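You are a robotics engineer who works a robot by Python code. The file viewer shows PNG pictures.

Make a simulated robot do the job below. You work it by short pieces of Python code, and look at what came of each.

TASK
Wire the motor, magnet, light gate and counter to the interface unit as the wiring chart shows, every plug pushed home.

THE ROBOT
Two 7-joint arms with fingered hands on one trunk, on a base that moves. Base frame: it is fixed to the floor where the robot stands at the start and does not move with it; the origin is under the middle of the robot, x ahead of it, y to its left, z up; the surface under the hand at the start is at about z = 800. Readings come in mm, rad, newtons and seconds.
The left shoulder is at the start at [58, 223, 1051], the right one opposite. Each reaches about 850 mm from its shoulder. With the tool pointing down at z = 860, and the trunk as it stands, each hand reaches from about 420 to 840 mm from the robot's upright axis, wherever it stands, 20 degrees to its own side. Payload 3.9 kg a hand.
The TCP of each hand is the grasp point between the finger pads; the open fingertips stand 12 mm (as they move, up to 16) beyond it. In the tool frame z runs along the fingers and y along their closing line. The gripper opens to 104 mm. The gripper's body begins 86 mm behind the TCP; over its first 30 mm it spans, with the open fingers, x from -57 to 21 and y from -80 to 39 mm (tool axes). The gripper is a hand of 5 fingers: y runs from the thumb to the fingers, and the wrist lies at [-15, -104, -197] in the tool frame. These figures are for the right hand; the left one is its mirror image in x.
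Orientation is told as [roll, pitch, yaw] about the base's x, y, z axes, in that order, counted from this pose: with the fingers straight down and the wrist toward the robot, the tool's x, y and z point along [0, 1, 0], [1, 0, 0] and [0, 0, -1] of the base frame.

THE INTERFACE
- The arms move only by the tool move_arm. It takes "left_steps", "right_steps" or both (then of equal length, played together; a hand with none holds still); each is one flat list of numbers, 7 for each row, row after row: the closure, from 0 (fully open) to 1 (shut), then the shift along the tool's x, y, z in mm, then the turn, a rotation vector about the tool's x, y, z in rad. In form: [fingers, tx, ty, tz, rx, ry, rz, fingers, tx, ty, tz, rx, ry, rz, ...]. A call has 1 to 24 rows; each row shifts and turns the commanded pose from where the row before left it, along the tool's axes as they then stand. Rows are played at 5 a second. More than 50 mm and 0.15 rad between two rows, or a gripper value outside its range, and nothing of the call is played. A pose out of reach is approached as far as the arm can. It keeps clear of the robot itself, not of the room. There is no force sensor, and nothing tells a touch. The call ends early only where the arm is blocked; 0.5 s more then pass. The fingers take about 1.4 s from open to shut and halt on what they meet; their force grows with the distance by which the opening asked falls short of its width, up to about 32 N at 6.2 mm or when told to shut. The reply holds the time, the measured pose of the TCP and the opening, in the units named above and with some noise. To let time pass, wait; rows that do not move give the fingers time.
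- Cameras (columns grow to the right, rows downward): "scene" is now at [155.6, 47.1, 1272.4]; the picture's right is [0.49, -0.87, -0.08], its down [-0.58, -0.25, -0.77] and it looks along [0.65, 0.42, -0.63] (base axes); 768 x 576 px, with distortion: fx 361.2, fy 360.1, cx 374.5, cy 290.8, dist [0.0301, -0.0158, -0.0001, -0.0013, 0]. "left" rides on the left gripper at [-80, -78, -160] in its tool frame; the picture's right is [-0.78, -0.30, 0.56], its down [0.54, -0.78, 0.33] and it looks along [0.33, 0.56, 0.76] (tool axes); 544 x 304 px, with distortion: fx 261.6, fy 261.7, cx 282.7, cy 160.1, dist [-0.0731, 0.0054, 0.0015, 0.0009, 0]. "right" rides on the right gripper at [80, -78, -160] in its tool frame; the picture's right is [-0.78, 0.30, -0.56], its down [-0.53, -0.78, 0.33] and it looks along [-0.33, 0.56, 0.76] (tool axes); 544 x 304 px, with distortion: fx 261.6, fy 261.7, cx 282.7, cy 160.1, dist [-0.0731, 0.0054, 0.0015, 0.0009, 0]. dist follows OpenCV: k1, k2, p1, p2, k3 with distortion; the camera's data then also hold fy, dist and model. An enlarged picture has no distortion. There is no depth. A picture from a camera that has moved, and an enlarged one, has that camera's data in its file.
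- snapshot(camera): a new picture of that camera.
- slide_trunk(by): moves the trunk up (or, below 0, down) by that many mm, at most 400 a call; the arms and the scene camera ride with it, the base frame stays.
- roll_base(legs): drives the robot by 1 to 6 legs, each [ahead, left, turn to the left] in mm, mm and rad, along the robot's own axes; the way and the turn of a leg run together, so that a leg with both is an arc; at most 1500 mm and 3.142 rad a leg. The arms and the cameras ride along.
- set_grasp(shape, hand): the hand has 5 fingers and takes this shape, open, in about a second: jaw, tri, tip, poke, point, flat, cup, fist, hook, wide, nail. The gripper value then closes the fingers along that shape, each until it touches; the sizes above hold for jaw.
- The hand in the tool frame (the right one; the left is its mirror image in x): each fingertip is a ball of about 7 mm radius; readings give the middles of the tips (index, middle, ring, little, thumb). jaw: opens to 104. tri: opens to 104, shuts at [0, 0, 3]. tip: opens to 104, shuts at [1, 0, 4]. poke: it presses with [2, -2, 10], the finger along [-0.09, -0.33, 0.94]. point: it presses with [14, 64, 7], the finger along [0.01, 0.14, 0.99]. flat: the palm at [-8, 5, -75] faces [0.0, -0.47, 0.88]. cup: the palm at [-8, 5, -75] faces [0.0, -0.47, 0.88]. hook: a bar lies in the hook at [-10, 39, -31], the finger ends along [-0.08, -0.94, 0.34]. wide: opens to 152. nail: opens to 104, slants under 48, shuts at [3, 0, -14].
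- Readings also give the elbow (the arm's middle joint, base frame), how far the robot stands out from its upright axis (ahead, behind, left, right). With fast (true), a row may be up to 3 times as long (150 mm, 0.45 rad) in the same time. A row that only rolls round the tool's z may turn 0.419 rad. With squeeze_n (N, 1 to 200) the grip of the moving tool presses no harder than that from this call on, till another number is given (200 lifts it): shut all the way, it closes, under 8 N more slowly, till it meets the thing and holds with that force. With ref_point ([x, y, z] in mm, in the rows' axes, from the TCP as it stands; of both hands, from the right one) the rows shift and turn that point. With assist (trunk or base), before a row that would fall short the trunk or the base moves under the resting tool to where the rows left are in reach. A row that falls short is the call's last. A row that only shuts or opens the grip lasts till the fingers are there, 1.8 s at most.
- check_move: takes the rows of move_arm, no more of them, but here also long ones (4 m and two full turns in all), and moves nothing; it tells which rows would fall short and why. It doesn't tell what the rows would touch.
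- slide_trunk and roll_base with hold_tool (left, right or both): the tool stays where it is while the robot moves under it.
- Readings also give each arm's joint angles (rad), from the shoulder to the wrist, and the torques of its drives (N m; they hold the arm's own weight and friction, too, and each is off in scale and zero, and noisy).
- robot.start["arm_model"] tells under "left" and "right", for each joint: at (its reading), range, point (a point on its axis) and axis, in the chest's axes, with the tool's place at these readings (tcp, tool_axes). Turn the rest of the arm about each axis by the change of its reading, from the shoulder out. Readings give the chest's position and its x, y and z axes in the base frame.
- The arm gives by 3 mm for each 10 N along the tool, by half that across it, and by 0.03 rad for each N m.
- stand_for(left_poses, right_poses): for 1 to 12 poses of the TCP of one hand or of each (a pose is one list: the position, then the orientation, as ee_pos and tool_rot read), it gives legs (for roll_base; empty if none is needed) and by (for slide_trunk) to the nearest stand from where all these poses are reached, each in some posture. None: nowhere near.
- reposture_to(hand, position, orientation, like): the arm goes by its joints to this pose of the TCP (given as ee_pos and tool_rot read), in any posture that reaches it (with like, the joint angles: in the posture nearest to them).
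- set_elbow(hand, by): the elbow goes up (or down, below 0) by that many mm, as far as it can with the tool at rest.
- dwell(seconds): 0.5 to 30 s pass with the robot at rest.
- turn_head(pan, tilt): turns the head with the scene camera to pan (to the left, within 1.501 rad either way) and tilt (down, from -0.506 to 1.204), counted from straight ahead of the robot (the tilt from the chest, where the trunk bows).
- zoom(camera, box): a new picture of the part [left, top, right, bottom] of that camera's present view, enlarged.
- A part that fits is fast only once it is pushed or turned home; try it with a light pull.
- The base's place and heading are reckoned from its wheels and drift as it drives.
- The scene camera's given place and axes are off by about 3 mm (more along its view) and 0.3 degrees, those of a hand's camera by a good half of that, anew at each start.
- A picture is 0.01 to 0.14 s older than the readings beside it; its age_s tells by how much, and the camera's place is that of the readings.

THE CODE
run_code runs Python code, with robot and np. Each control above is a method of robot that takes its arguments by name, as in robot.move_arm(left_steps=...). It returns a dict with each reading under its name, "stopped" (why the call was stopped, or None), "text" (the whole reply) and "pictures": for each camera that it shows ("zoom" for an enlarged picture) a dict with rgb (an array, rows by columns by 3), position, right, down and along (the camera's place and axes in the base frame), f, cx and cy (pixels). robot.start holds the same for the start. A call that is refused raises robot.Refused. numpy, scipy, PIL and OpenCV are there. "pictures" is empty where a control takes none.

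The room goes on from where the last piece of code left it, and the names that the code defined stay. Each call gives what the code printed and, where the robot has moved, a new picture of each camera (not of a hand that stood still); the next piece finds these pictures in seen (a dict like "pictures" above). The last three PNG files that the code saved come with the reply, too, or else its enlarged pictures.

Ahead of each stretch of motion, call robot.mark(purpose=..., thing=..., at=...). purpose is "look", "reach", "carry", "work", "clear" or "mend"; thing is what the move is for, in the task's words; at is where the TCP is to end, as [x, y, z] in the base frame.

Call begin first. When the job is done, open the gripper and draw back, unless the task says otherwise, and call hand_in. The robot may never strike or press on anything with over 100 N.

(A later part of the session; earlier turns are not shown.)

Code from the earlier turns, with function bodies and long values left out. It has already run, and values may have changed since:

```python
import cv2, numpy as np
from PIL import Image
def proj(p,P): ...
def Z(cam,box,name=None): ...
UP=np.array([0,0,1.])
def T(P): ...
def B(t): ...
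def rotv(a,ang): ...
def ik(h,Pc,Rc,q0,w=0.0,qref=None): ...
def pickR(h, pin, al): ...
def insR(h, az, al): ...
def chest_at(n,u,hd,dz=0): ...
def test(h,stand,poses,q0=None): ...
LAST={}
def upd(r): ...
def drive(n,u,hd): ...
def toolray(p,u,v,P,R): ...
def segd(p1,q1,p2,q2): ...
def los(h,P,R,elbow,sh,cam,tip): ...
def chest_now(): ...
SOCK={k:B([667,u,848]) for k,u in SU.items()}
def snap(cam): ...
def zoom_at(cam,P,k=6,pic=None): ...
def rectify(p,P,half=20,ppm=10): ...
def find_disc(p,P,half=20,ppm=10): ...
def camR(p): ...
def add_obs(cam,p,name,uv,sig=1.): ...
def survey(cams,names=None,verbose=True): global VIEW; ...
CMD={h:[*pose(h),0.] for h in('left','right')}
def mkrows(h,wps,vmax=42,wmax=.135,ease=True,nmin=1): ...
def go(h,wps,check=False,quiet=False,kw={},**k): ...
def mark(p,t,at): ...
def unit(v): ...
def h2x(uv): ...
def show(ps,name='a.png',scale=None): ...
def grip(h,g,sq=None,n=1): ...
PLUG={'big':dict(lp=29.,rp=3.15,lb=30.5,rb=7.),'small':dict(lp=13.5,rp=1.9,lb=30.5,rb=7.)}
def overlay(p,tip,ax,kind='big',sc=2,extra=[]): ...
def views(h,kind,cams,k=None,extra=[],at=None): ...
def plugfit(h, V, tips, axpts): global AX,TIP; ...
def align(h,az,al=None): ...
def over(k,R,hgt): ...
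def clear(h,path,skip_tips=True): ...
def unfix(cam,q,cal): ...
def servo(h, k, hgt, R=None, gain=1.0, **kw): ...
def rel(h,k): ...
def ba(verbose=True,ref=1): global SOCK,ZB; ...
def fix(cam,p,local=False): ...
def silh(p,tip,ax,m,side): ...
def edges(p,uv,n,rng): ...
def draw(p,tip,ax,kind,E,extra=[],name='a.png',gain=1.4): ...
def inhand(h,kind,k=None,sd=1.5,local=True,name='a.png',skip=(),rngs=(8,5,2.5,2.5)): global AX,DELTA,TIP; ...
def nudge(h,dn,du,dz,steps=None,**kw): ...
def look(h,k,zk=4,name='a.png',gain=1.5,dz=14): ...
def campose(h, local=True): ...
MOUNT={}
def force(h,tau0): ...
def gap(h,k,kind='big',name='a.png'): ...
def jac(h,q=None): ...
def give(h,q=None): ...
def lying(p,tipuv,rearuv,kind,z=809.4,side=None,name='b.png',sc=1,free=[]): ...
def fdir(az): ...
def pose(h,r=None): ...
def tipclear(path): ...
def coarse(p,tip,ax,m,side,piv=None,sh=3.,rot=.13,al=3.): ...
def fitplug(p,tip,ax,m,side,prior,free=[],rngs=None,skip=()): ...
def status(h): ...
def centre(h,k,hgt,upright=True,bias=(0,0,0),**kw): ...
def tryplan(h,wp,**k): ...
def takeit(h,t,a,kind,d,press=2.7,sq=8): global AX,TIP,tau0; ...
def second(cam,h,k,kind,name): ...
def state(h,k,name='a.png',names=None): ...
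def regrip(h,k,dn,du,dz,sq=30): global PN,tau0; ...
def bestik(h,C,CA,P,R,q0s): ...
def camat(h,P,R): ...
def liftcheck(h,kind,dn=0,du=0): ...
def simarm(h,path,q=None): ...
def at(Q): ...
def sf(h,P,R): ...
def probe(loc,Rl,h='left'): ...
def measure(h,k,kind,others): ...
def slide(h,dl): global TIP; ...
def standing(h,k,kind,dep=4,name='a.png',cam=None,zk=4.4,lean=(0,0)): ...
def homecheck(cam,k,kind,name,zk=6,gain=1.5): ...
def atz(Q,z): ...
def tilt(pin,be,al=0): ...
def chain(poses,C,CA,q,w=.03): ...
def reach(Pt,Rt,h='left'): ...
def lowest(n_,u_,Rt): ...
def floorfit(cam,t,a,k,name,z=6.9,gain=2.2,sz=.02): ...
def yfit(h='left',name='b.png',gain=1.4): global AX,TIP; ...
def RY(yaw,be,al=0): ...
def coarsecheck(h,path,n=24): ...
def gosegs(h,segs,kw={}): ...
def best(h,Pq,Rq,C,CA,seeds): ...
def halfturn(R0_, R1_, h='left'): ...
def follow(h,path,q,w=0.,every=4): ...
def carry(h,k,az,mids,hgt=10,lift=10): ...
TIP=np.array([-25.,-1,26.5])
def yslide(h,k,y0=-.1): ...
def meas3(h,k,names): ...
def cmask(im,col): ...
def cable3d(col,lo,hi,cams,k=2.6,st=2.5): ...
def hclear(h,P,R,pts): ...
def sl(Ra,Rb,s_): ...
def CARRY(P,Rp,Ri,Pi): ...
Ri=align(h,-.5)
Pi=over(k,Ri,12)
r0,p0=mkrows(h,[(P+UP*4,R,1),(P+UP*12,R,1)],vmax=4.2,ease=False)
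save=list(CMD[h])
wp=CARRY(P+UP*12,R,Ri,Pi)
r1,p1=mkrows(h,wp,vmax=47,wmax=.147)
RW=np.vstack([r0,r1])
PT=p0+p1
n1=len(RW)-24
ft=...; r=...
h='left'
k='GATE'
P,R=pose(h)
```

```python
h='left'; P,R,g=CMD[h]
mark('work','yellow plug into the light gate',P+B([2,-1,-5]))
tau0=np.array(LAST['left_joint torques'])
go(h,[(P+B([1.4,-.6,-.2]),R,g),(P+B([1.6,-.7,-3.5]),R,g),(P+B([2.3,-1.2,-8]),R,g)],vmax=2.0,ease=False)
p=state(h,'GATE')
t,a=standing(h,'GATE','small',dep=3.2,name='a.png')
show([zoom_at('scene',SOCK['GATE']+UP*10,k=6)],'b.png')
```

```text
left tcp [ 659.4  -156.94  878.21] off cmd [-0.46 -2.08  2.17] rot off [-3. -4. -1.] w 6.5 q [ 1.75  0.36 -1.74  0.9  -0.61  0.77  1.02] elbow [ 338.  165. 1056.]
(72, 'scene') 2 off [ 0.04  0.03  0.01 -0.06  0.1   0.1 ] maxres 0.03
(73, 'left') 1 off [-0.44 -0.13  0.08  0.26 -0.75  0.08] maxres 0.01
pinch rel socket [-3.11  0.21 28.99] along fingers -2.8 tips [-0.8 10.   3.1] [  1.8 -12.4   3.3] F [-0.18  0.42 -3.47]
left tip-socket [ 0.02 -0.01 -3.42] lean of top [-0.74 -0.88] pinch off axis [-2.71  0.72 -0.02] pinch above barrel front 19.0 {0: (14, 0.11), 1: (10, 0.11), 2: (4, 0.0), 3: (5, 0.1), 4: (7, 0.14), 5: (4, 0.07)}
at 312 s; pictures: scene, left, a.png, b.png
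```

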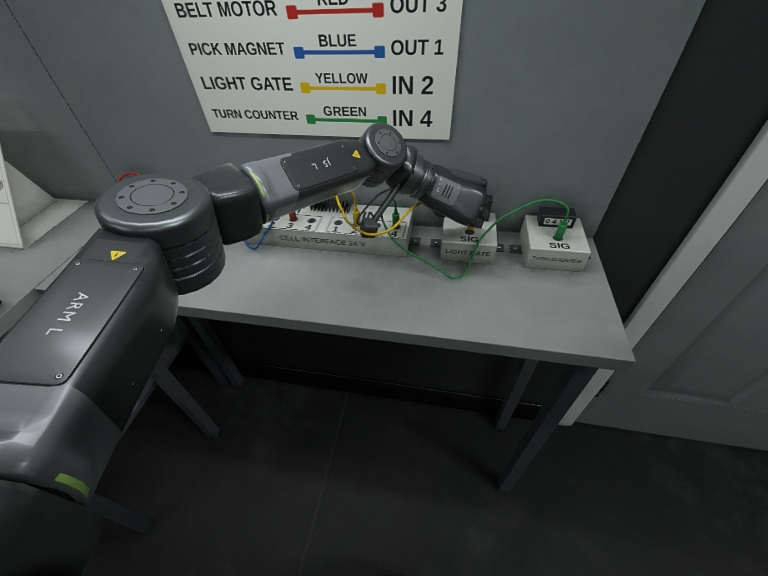

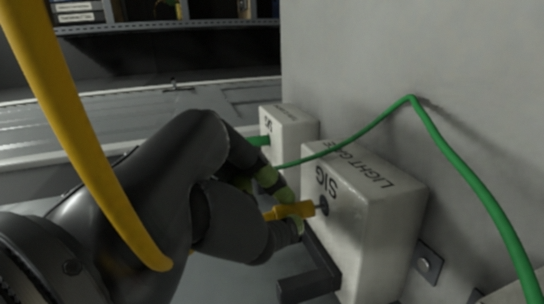

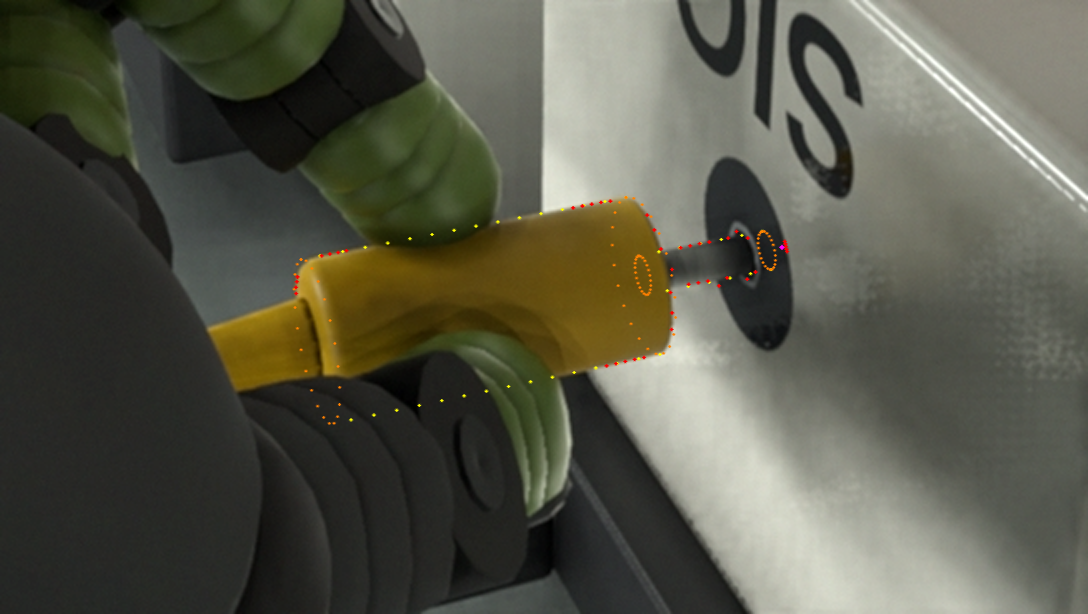

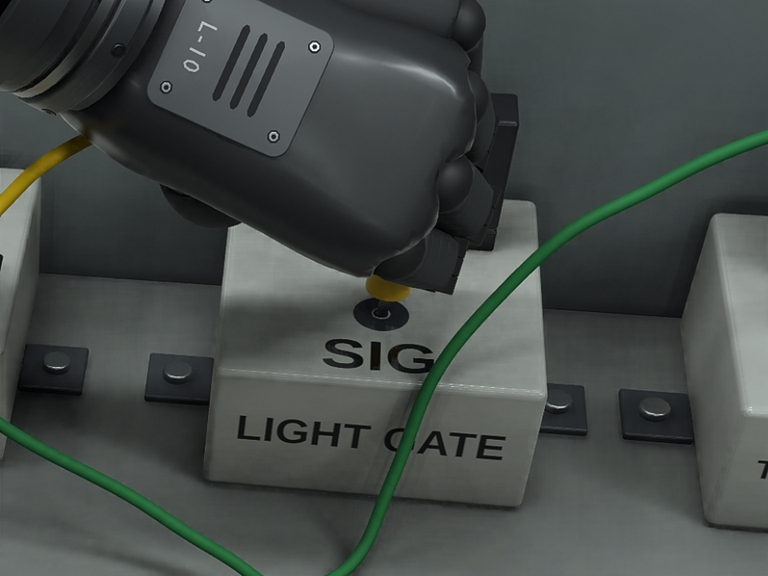

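```python
h='left'; P0,R,g=CMD[h]; dn,du,dz=3.5,-.8,5.5
go(h,[(P0+B([dn*.15,du*.3,dz*.3]),R,.86),(P0+B([dn*.6,du*.7,dz*.6]),R,.84),(P0+B([dn,du,dz]),R,.84)],nmin=3,vmax=6,ease=False)
tau0=np.array(LAST[h+'_joint torques'])
p=state(h,'GATE')
t,a=standing(h,'GATE','small',dep=3.2,name='a.png',lean=(0,2))
```

```text
left tcp [ 662.81 -156.56  881.75] off cmd [-0.55 -0.9   0.21] rot off [-1. -3. -3.] w 16.9 q [ 1.76  0.35 -1.74  0.87 -0.61  0.79  1.02] elbow [ 340.  160. 1061.]
(73, 'left') 1 off [-0.39 -0.15  0.08  0.3  -0.69  0.07] maxres 0.01
(74, 'left') 1 off [-0.75  0.3   0.05 -0.51 -1.11  0.24] maxres 0.01
pinch rel socket [ 0.39  0.33 32.3 ] along fingers 0.2 tips [ 0.3 16.3  4.2] [ -0.5 -17.3   2.8] F [0. 0. 0.]
left tip-socket [-0.04  0.29 -3.43] lean of top [2.04 0.3 ] pinch off axis [-0.83 -0.15  0.03] pinch above barrel front 22.3 {0: (13, 0.01), 1: (10, 0.1), 2: (4, -0.06), 3: (5, -0.06), 4: (7, -0.1), 5: (4, -0.34)}
at 313 s; pictures: scene, left, a.png
```

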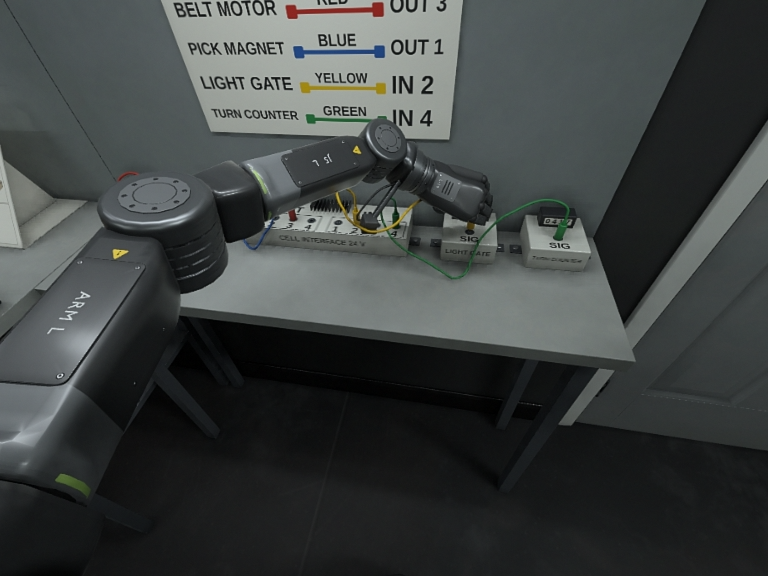

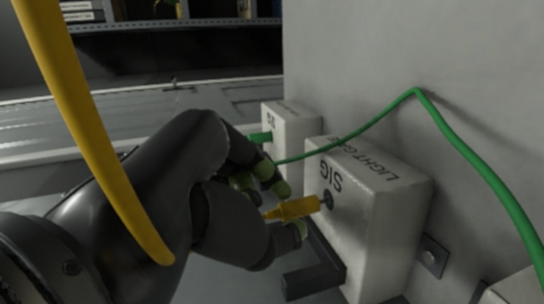

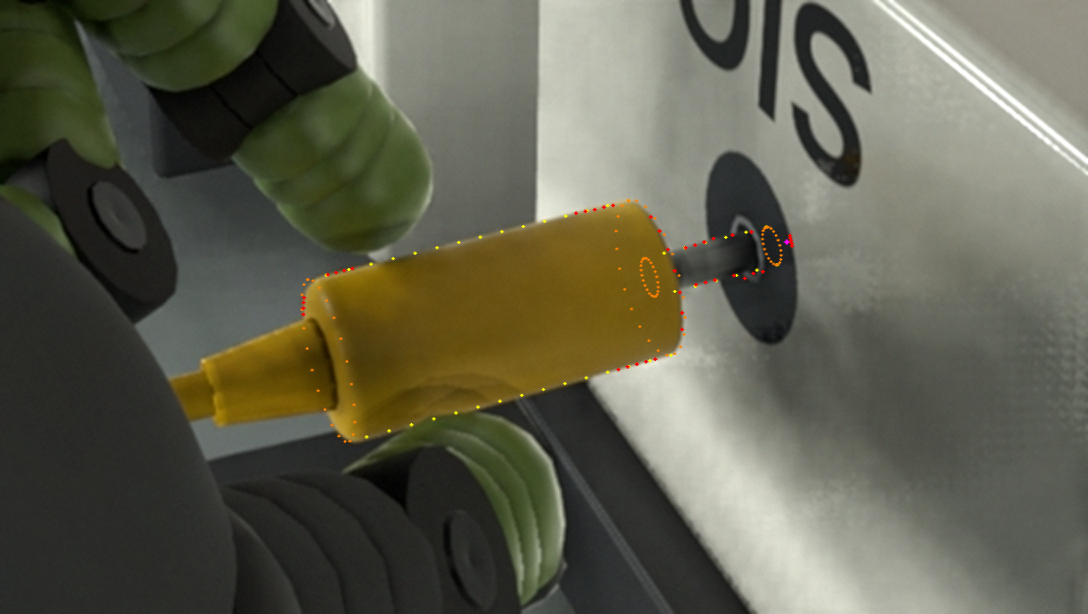

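```python
h='left'
nudge(h,1.2,-.4,0,quiet=True,nmin=1)
grip(h,1.,30); status(h); tau0=np.array(LAST[h+'_joint torques']); PN=CMD[h][0].copy()
p=state(h,'GATE'); print(give(h))
t,a=standing(h,'GATE','small',dep=3.3)
```

```text
left tcp [ 664.55 -157.5   883.82] off cmd [-0.01 -1.44  2.28] rot off [-3. -4. -2.] w 5.3 q [ 1.76  0.34 -1.74  0.86 -0.61  0.8   1.01] elbow [ 342.  159. 1060.]
(74, 'left') 1 off [-0.8   0.29  0.06 -0.5  -1.16  0.24] maxres 0.01
(75, 'left') 1 off [ 0.69  0.04 -0.1  -0.1   1.07 -0.12] maxres 0.01
pinch rel socket [ 1.3  -0.42 32.4 ] along fingers 1.3 tips [-1.2 10.6  4.1] [  0.3 -10.6   2.9] F [0. 0. 0.]
[ 0.21 -0.14  0.66]
left tip-socket [-0.16  0.43 -3.38] lean of top [ 2.51 -0.33] pinch off axis [-0.11 -0.64  0.  ] pinch above barrel front 22.4 {0: (13, 0.21), 1: (10, 0.21), 2: (4, -0.13), 3: (5, -0.15), 4: (7, -0.13), 5: (4, -1.02)}
at 315 s; pictures: scene, left, a.png
```

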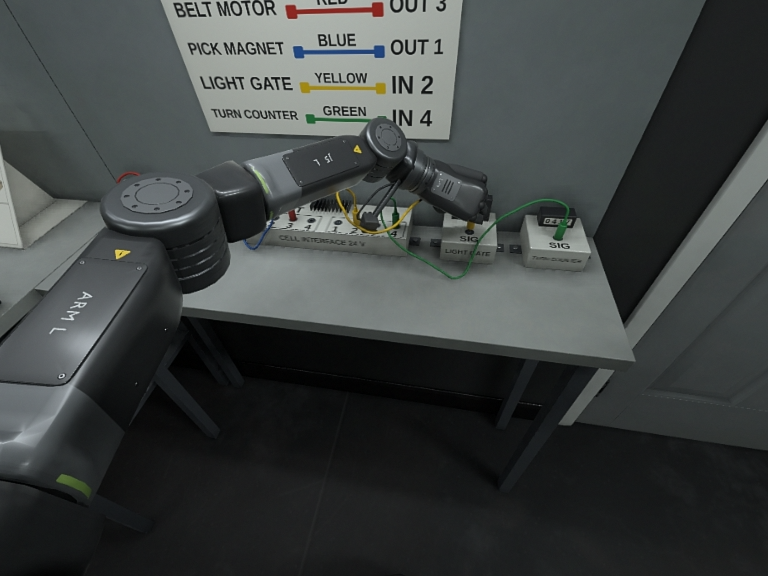

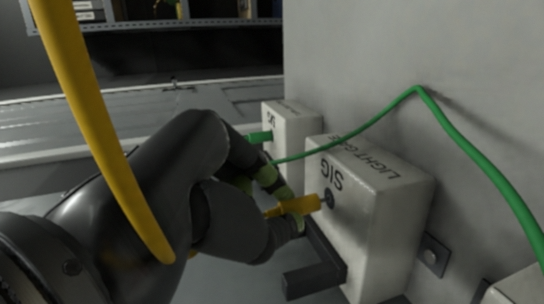

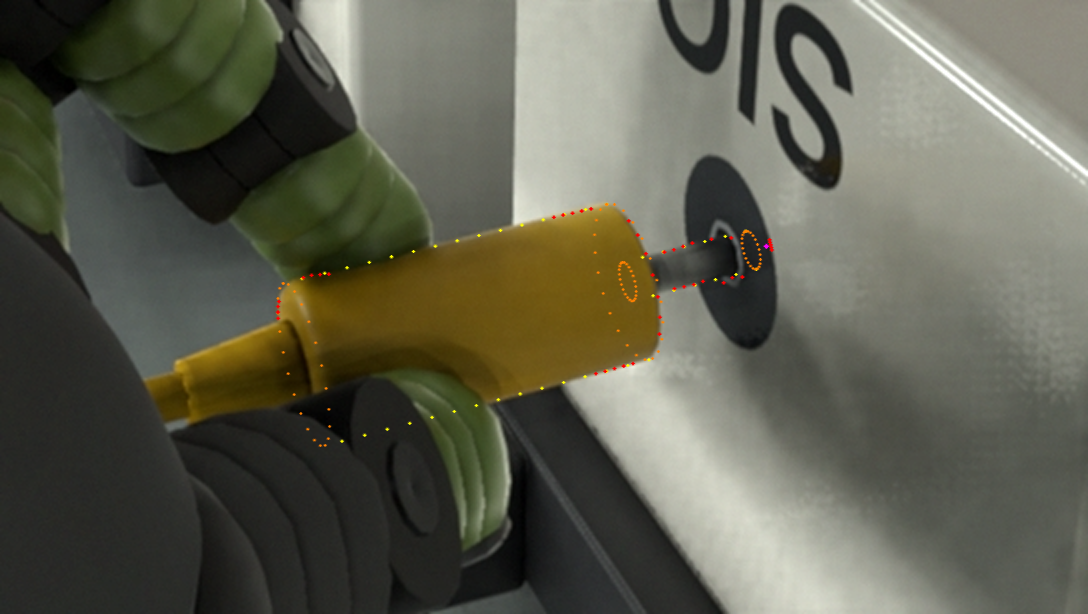

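```python
h='left'; P,R,g=CMD[h]
mark('work','yellow plug into the light gate',P+B([0,0,-10]))
go(h,[(P+B([-.8,2.7,-8]),R,g),(P+B([-.8,5.0,-17]),R,g),(P+B([-.8,5.6,-28]),R,g)],vmax=6,ease=False)
p=state(h,'GATE')
homecheck('left','GATE','small','b.png')
```

```text
left tcp [ 663.25 -152.35  868.52] off cmd [-0.51 -1.89 14.98] rot off [-14. -22.   1.] w 5.8 q [ 1.71  0.36 -1.71  0.86 -0.6   0.78  0.96] elbow [ 344.  163. 1048.]
pinch rel socket [ 0.14  1.29 20.5 ] along fingers -0.5 tips [ 0.4 13.8  5. ] [ 4.5 -8.6  0.9] F [  1.57  -0.25 -22.6 ]
at 317 s; pictures: scene, left, a.png, b.png
```

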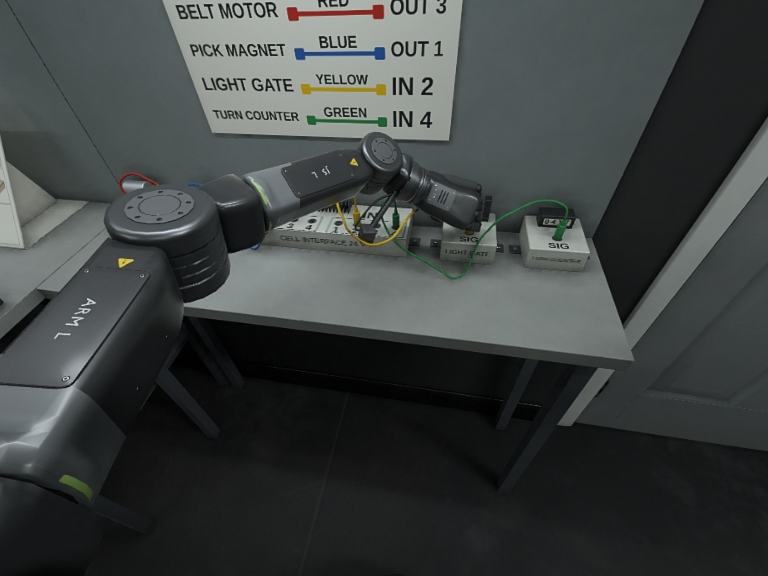

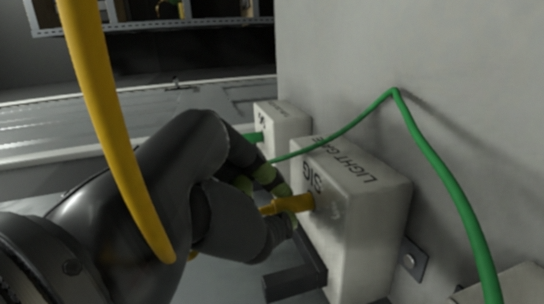

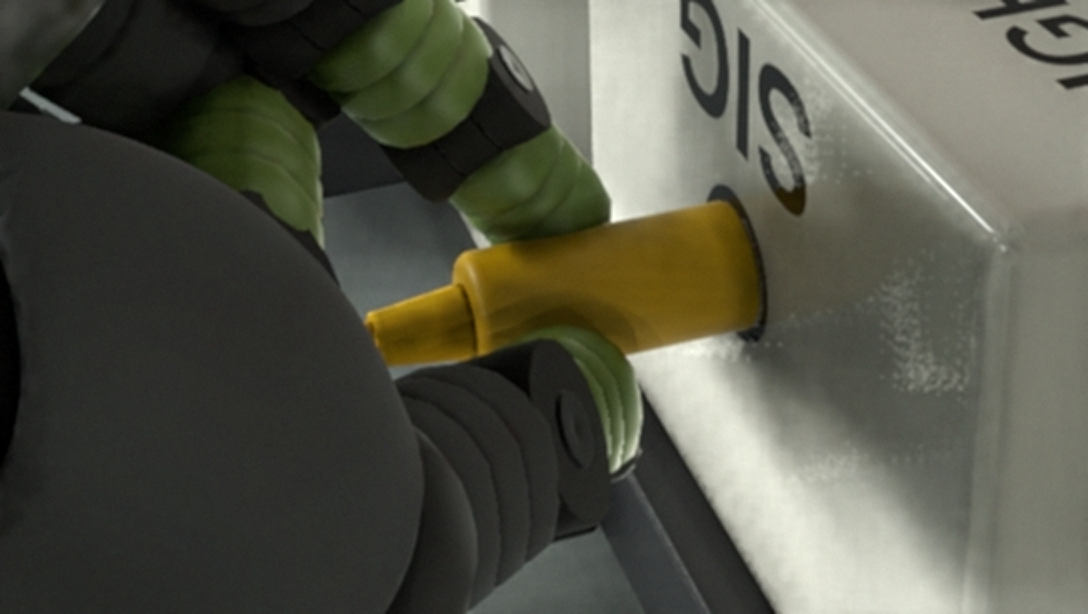

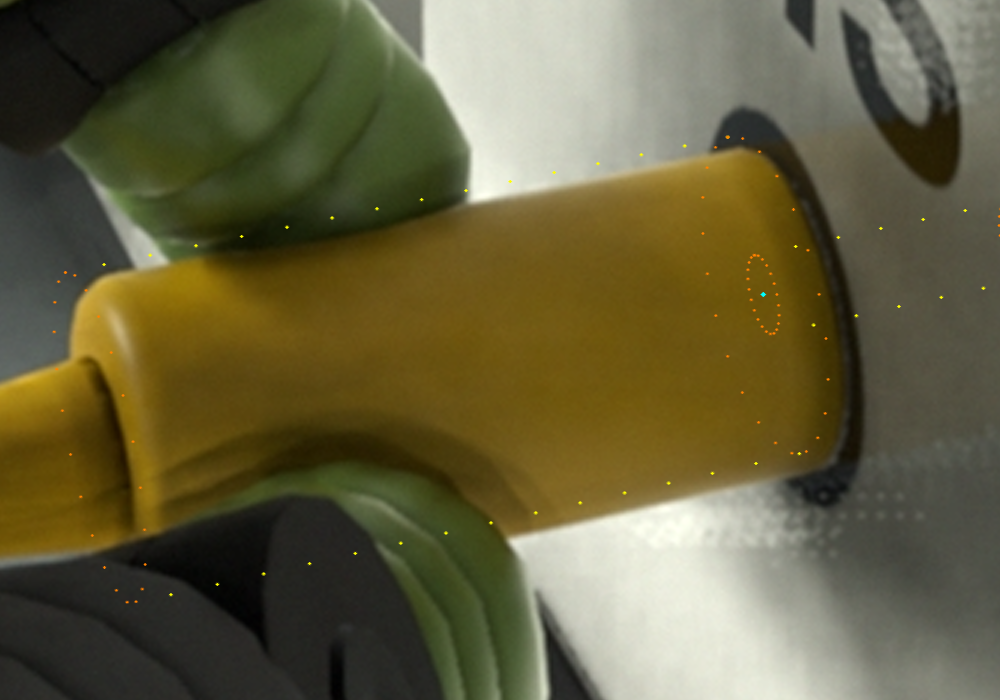

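```python
h='left'; P,R,g=CMD[h]
mark('work','light pull on yellow plug in the light gate',PN+B([0,0,-10]))
go(h,[(PN+B([-.6,.7,-13]),R,g),(PN+B([-.8,.2,-9]),R,g)],vmax=7,ease=False)
p=state(h,'GATE')
show([zoom_at('scene',B([620,-40,900]),k=3.5)],'b.png',scale=1.4)
show([zoom_at('right',B([620,-40,900]),k=3.)],'c.png')
```

```text
left tcp [ 664.32 -155.28  871.6 ] off cmd [ 0.56  0.58 -0.94] rot off [-2. -4. -2.] w 5.8 q [ 1.74  0.35 -1.73  0.87 -0.62  0.78  1.  ] elbow [ 337.  165. 1053.]
pinch rel socket [ 0.4  -0.25 21.46] along fingers 0.5 tips [-0.7 13.   5.1] [ 0.8 -9.5  1.6] F [ 0.42 -3.29  4.24]
at 318 s; pictures: scene, left, a.png, b.png, c.png
```

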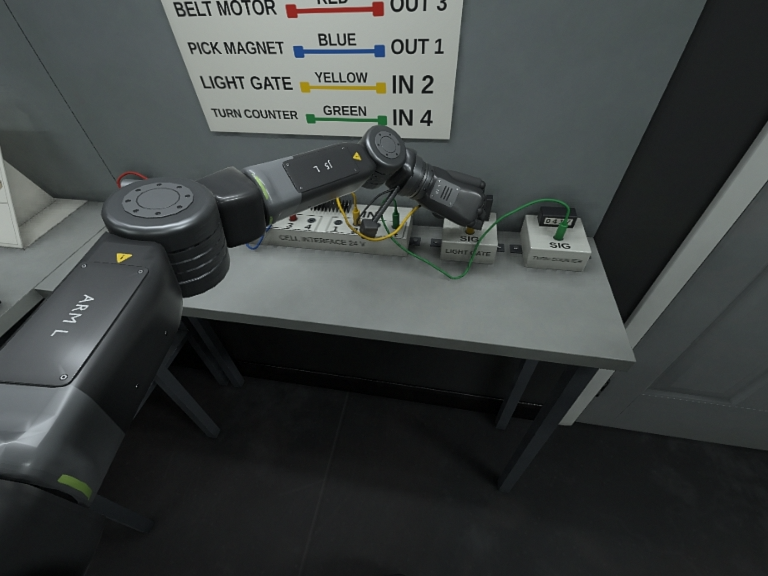

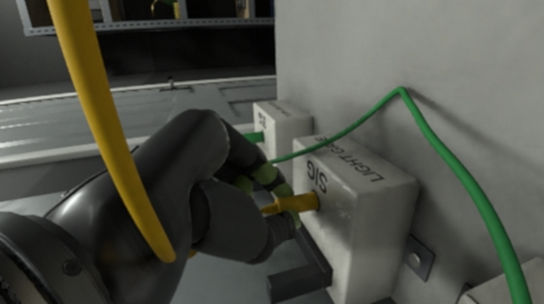

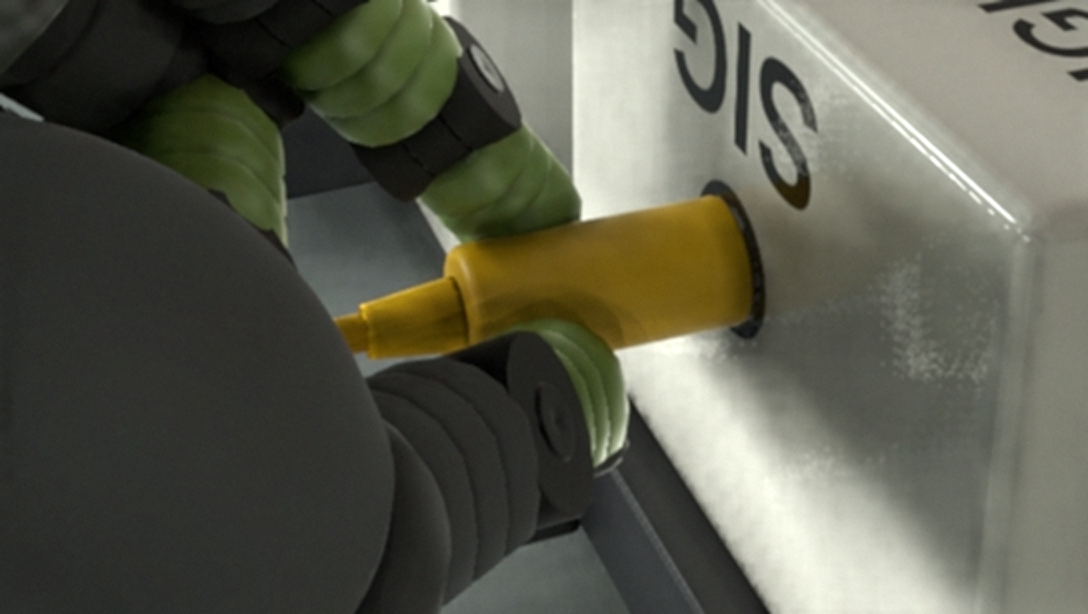

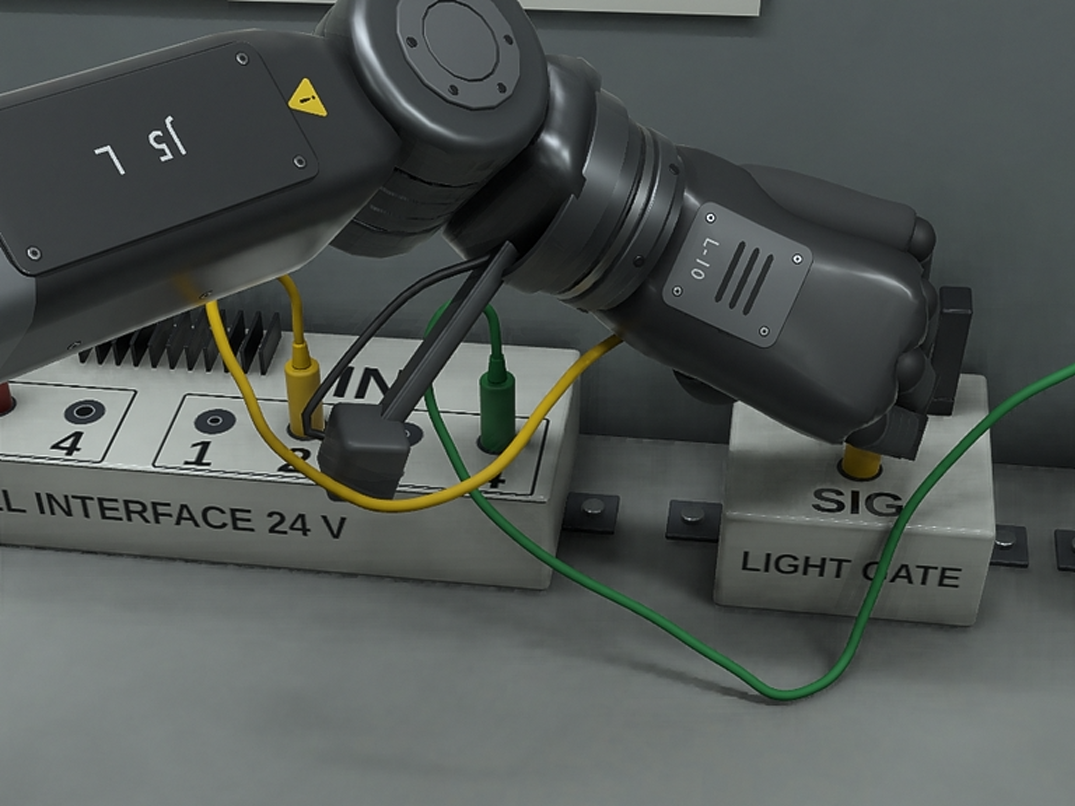

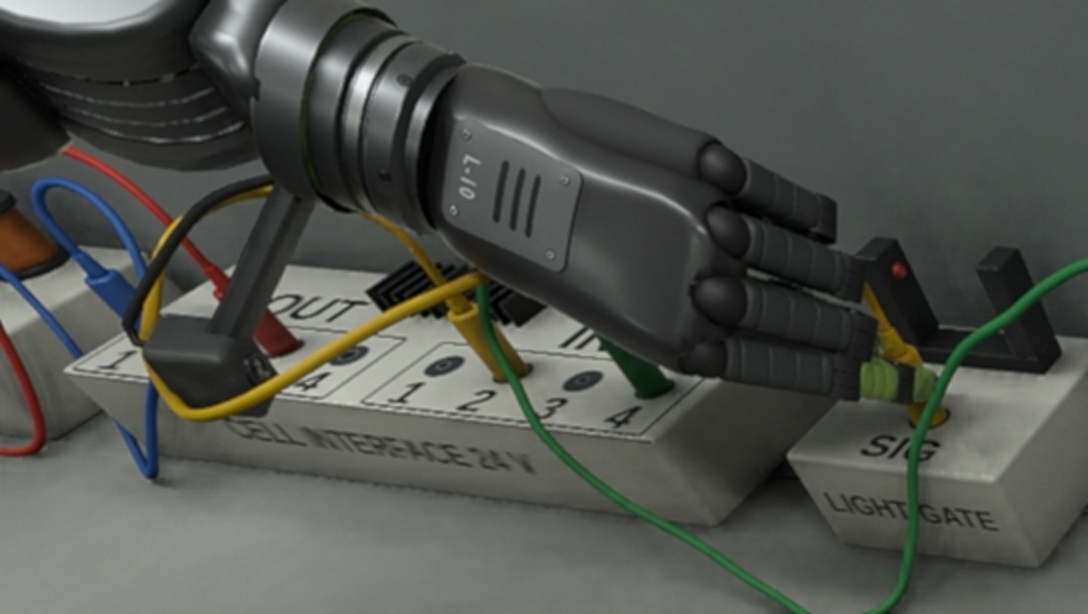

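```python
h='left'; P,R,g=CMD[h]
def pitch(R,a_):
    R1=rotv(R[:,1],a_)@R; R2=rotv(R[:,1],-a_)@R
    return R1 if R1[2,2]<R2[2,2] else R2
f=fdir(-.45)
wp=[(P-f*14+UP*8,pitch(R,.15),.77),(P-f*38+UP*25,pitch(R,.32),.77),(P-f*75+UP*45,pitch(R,.42),.77)]
for w_ in wp: print(T(w_[0]).round(),'camera',T(w_[0]+w_[1]@MOUNT[h][0]).round())
mark('clear','yellow plug in the light gate',wp[-1][0])
go(h,[(P+B([0,.5,-2]),R,.86),(P+B([0,1.0,-1]),R,.77)],nmin=2,ease=False,quiet=True)
if tryplan(h,wp,vmax=14,wmax=.07): go(h,wp,vmax=14,wmax=.07)
show([zoom_at('scene',B([620,-40,900]),k=3.)],'b.png',scale=1.4)
show([zoom_at('right',B([620,-40,900]),k=2.6)],'c.png')
```

```text
[ 651. -150.  881.] camera [548.  -4. 958.]
[ 630. -139.  898.] camera [ 540.   -1. 1002.]
[ 596. -123.  918.] camera [ 516.   10. 1035.]
9 rows (18.3, 0, 0, (628, 733, -215, -113, 0, 848.6)) 
left tcp [ 596.9  -124.99  917.9 ] off cmd [ 0.67 -1.75  0.36] rot off [-4. -7. -0.] w 26.0 q [ 1.94  0.34 -1.86  0.89 -0.61  1.15  1.4 ] elbow [ 337.  160. 1115.]
at 322 s; pictures: scene, left, b.png, c.png
```

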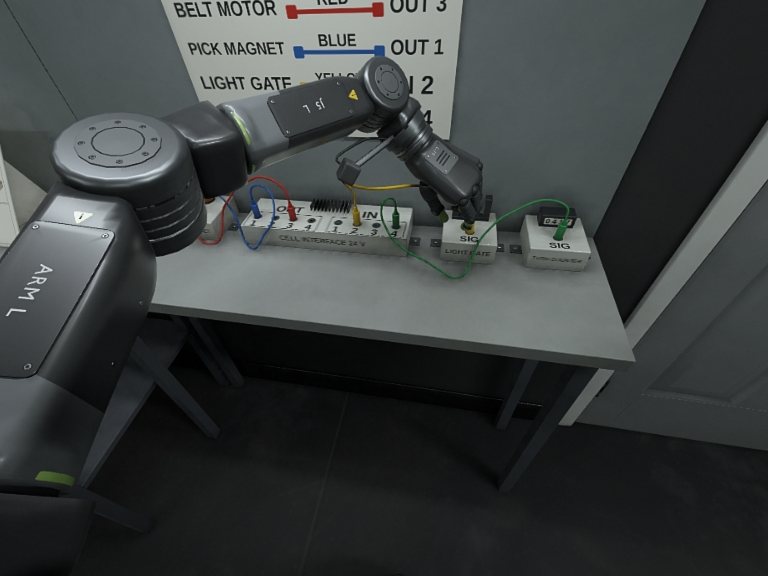

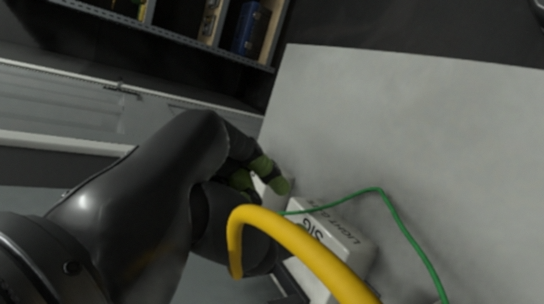

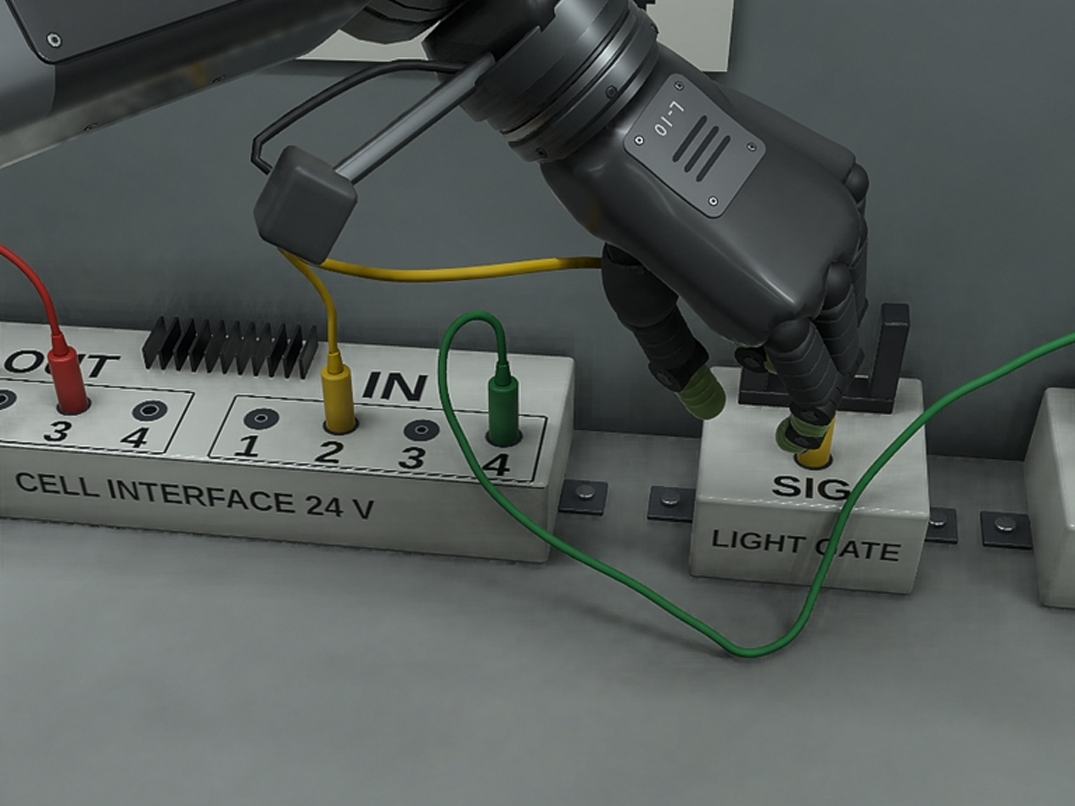

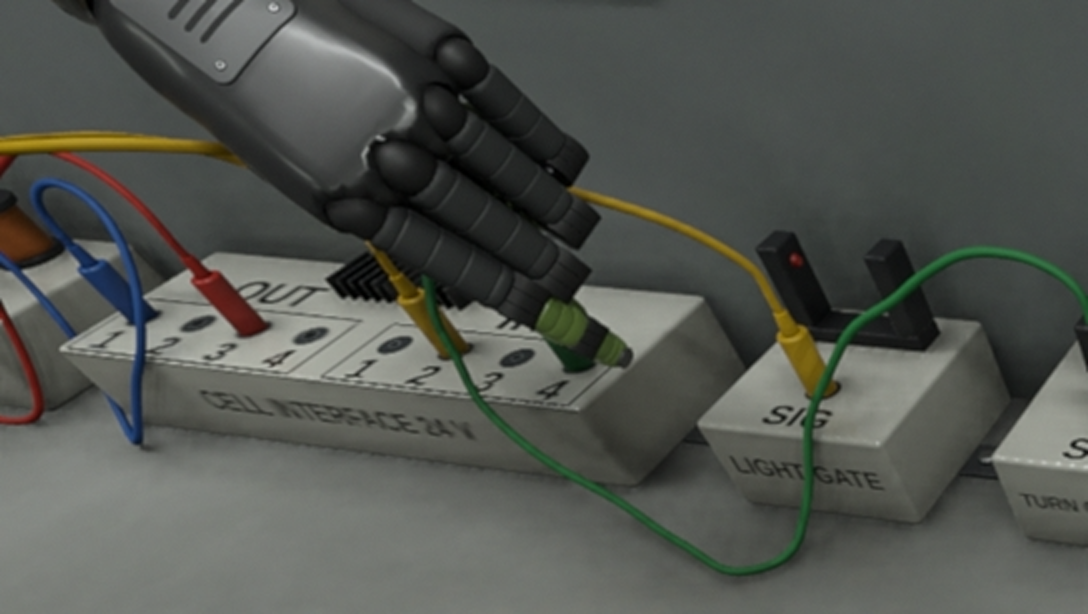

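```python
h='left'; P,R,g=CMD[h]
wp=[(P+B([-40,-25,10]),R,.7),(P+B([-110,-45,30]),pitch(R,-.05),.5),(P+B([-170,-40,50]),pitch(R,-.1),.3)]
mark('clear','yellow plug in the light gate',wp[-1][0])
if tryplan(h,wp,vmax=24): go(h,wp,vmax=24)
show([zoom_at('scene',B([620,-40,880]),k=3.)],'b.png',scale=1.4)
show([zoom_at('right',B([620,-40,880]),k=2.)],'c.png')
```

```text
9 rows (83.1, 0, 0, (628, 733, -215, -113, 0, 848.6)) 
left tcp [ 426.58 -164.88  971.61] off cmd [ 0.35 -1.64  4.07] rot off [-0. -7.  3.] w 71.9 q [ 2.24  0.5  -1.94  1.63 -0.67  0.89  1.92] elbow [ 297.  214. 1195.]
at 324 s; pictures: scene, left, b.png, c.png
```

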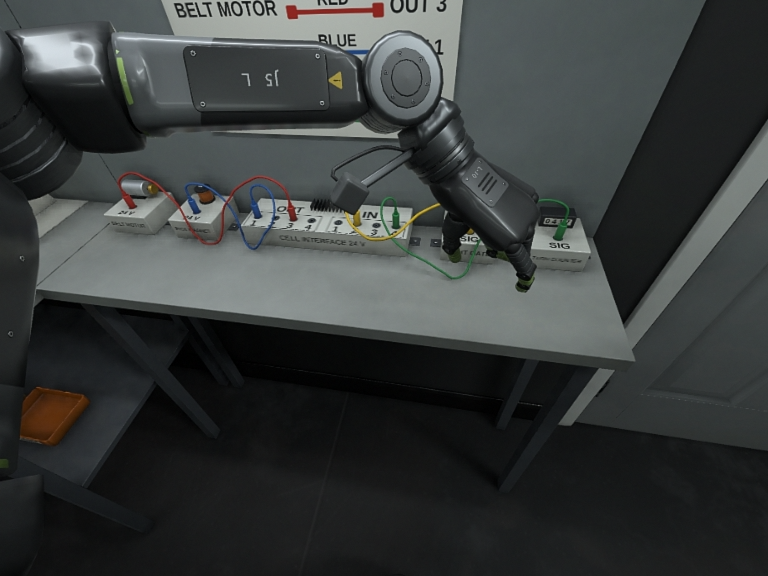

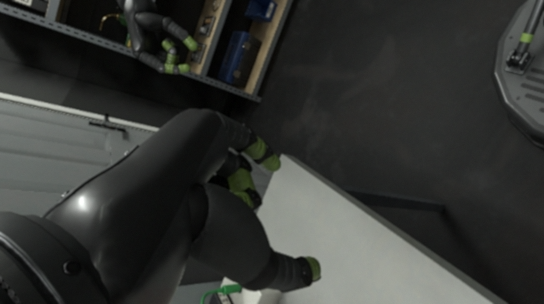

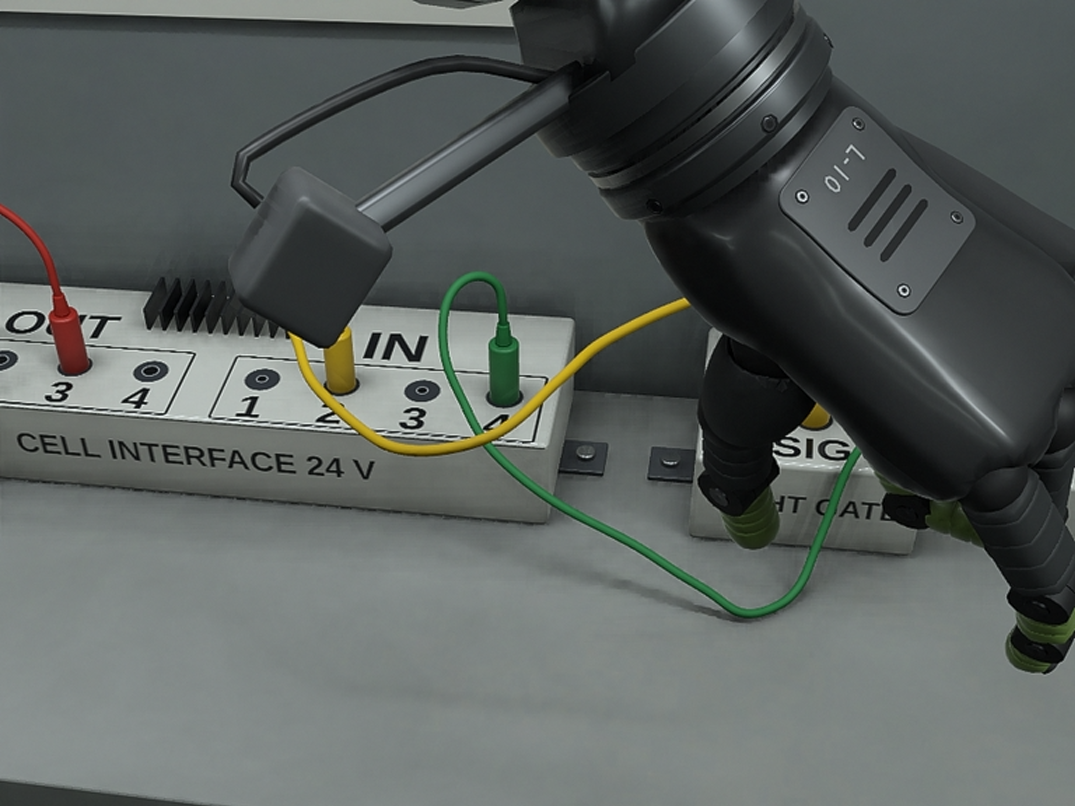

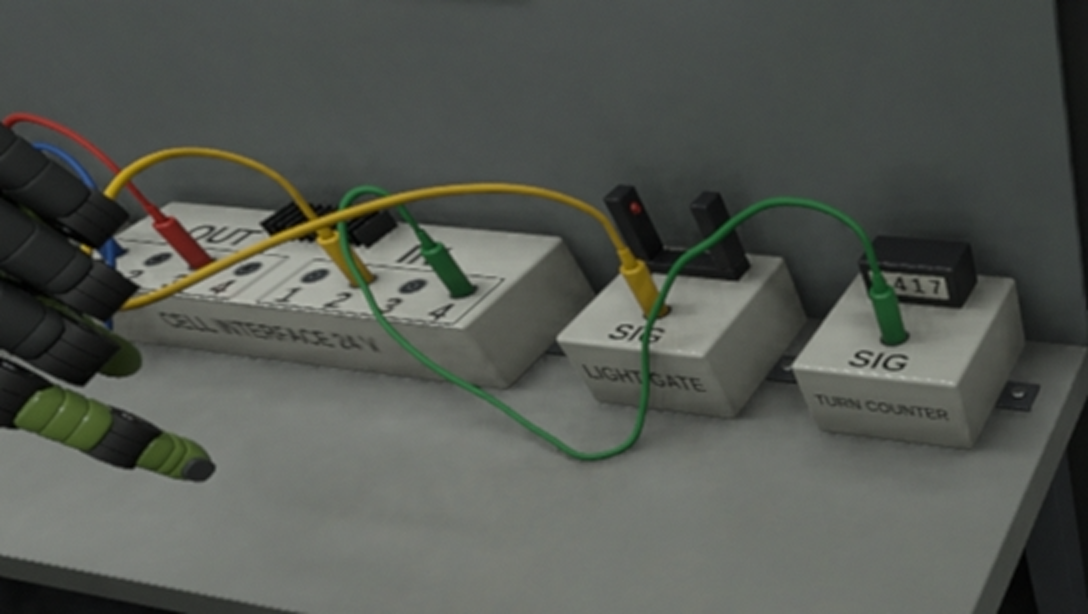

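```python
survey(['scene','right'],['OUT2','OUT4','IN1','IN3'],verbose=False); ba(False)
tiles=[]
for k,kind,cam in [('MOT','big','scene'),('MAG','big','scene'),('OUT1','big','scene'),('OUT3','big','scene'),('IN2','small','right'),('IN4','small','scene'),('GATE','small','right'),('CNT','small','scene')]:
    ps=fix(cam,zoom_at(cam,SOCK[k]+UP*12,k=6),True); q=dict(ps); q['rgb']=np.clip(ps['rgb']*1.35,0,255).astype('u1')
    im=overlay(q,SOCK[k]-UP*PLUG[kind]['lp'],-UP,kind,sc=3,extra=[SOCK[k]]); c=((proj(ps,SOCK[k]+UP*14)+.5)*3).astype(int)
    t_=np.ascontiguousarray(im[c[1]-230:c[1]+230,c[0]-190:c[0]+190]); cv2.putText(t_,k,(5,22),0,.8,(255,255,255),2); tiles.append(t_)
Image.fromarray(np.vstack([np.hstack(tiles[:4]),np.hstack(tiles[4:])])).save('a.png')
show([np.clip(Z('scene',[90,150,420,290])['rgb']*1.2,0,255).astype('u1')],'b.png',scale=1.6)
```

```text
(78, 'right') 4 off [ 0.14 -0.09 -0.03  0.75 -0.31  0.85] maxres 0.06
(78, 'scene') 3 off [ 0.01 -0.01 -0.03  0.03  0.02 -0.01] maxres 0.07
at 324 s; pictures: a.png, b.png
```

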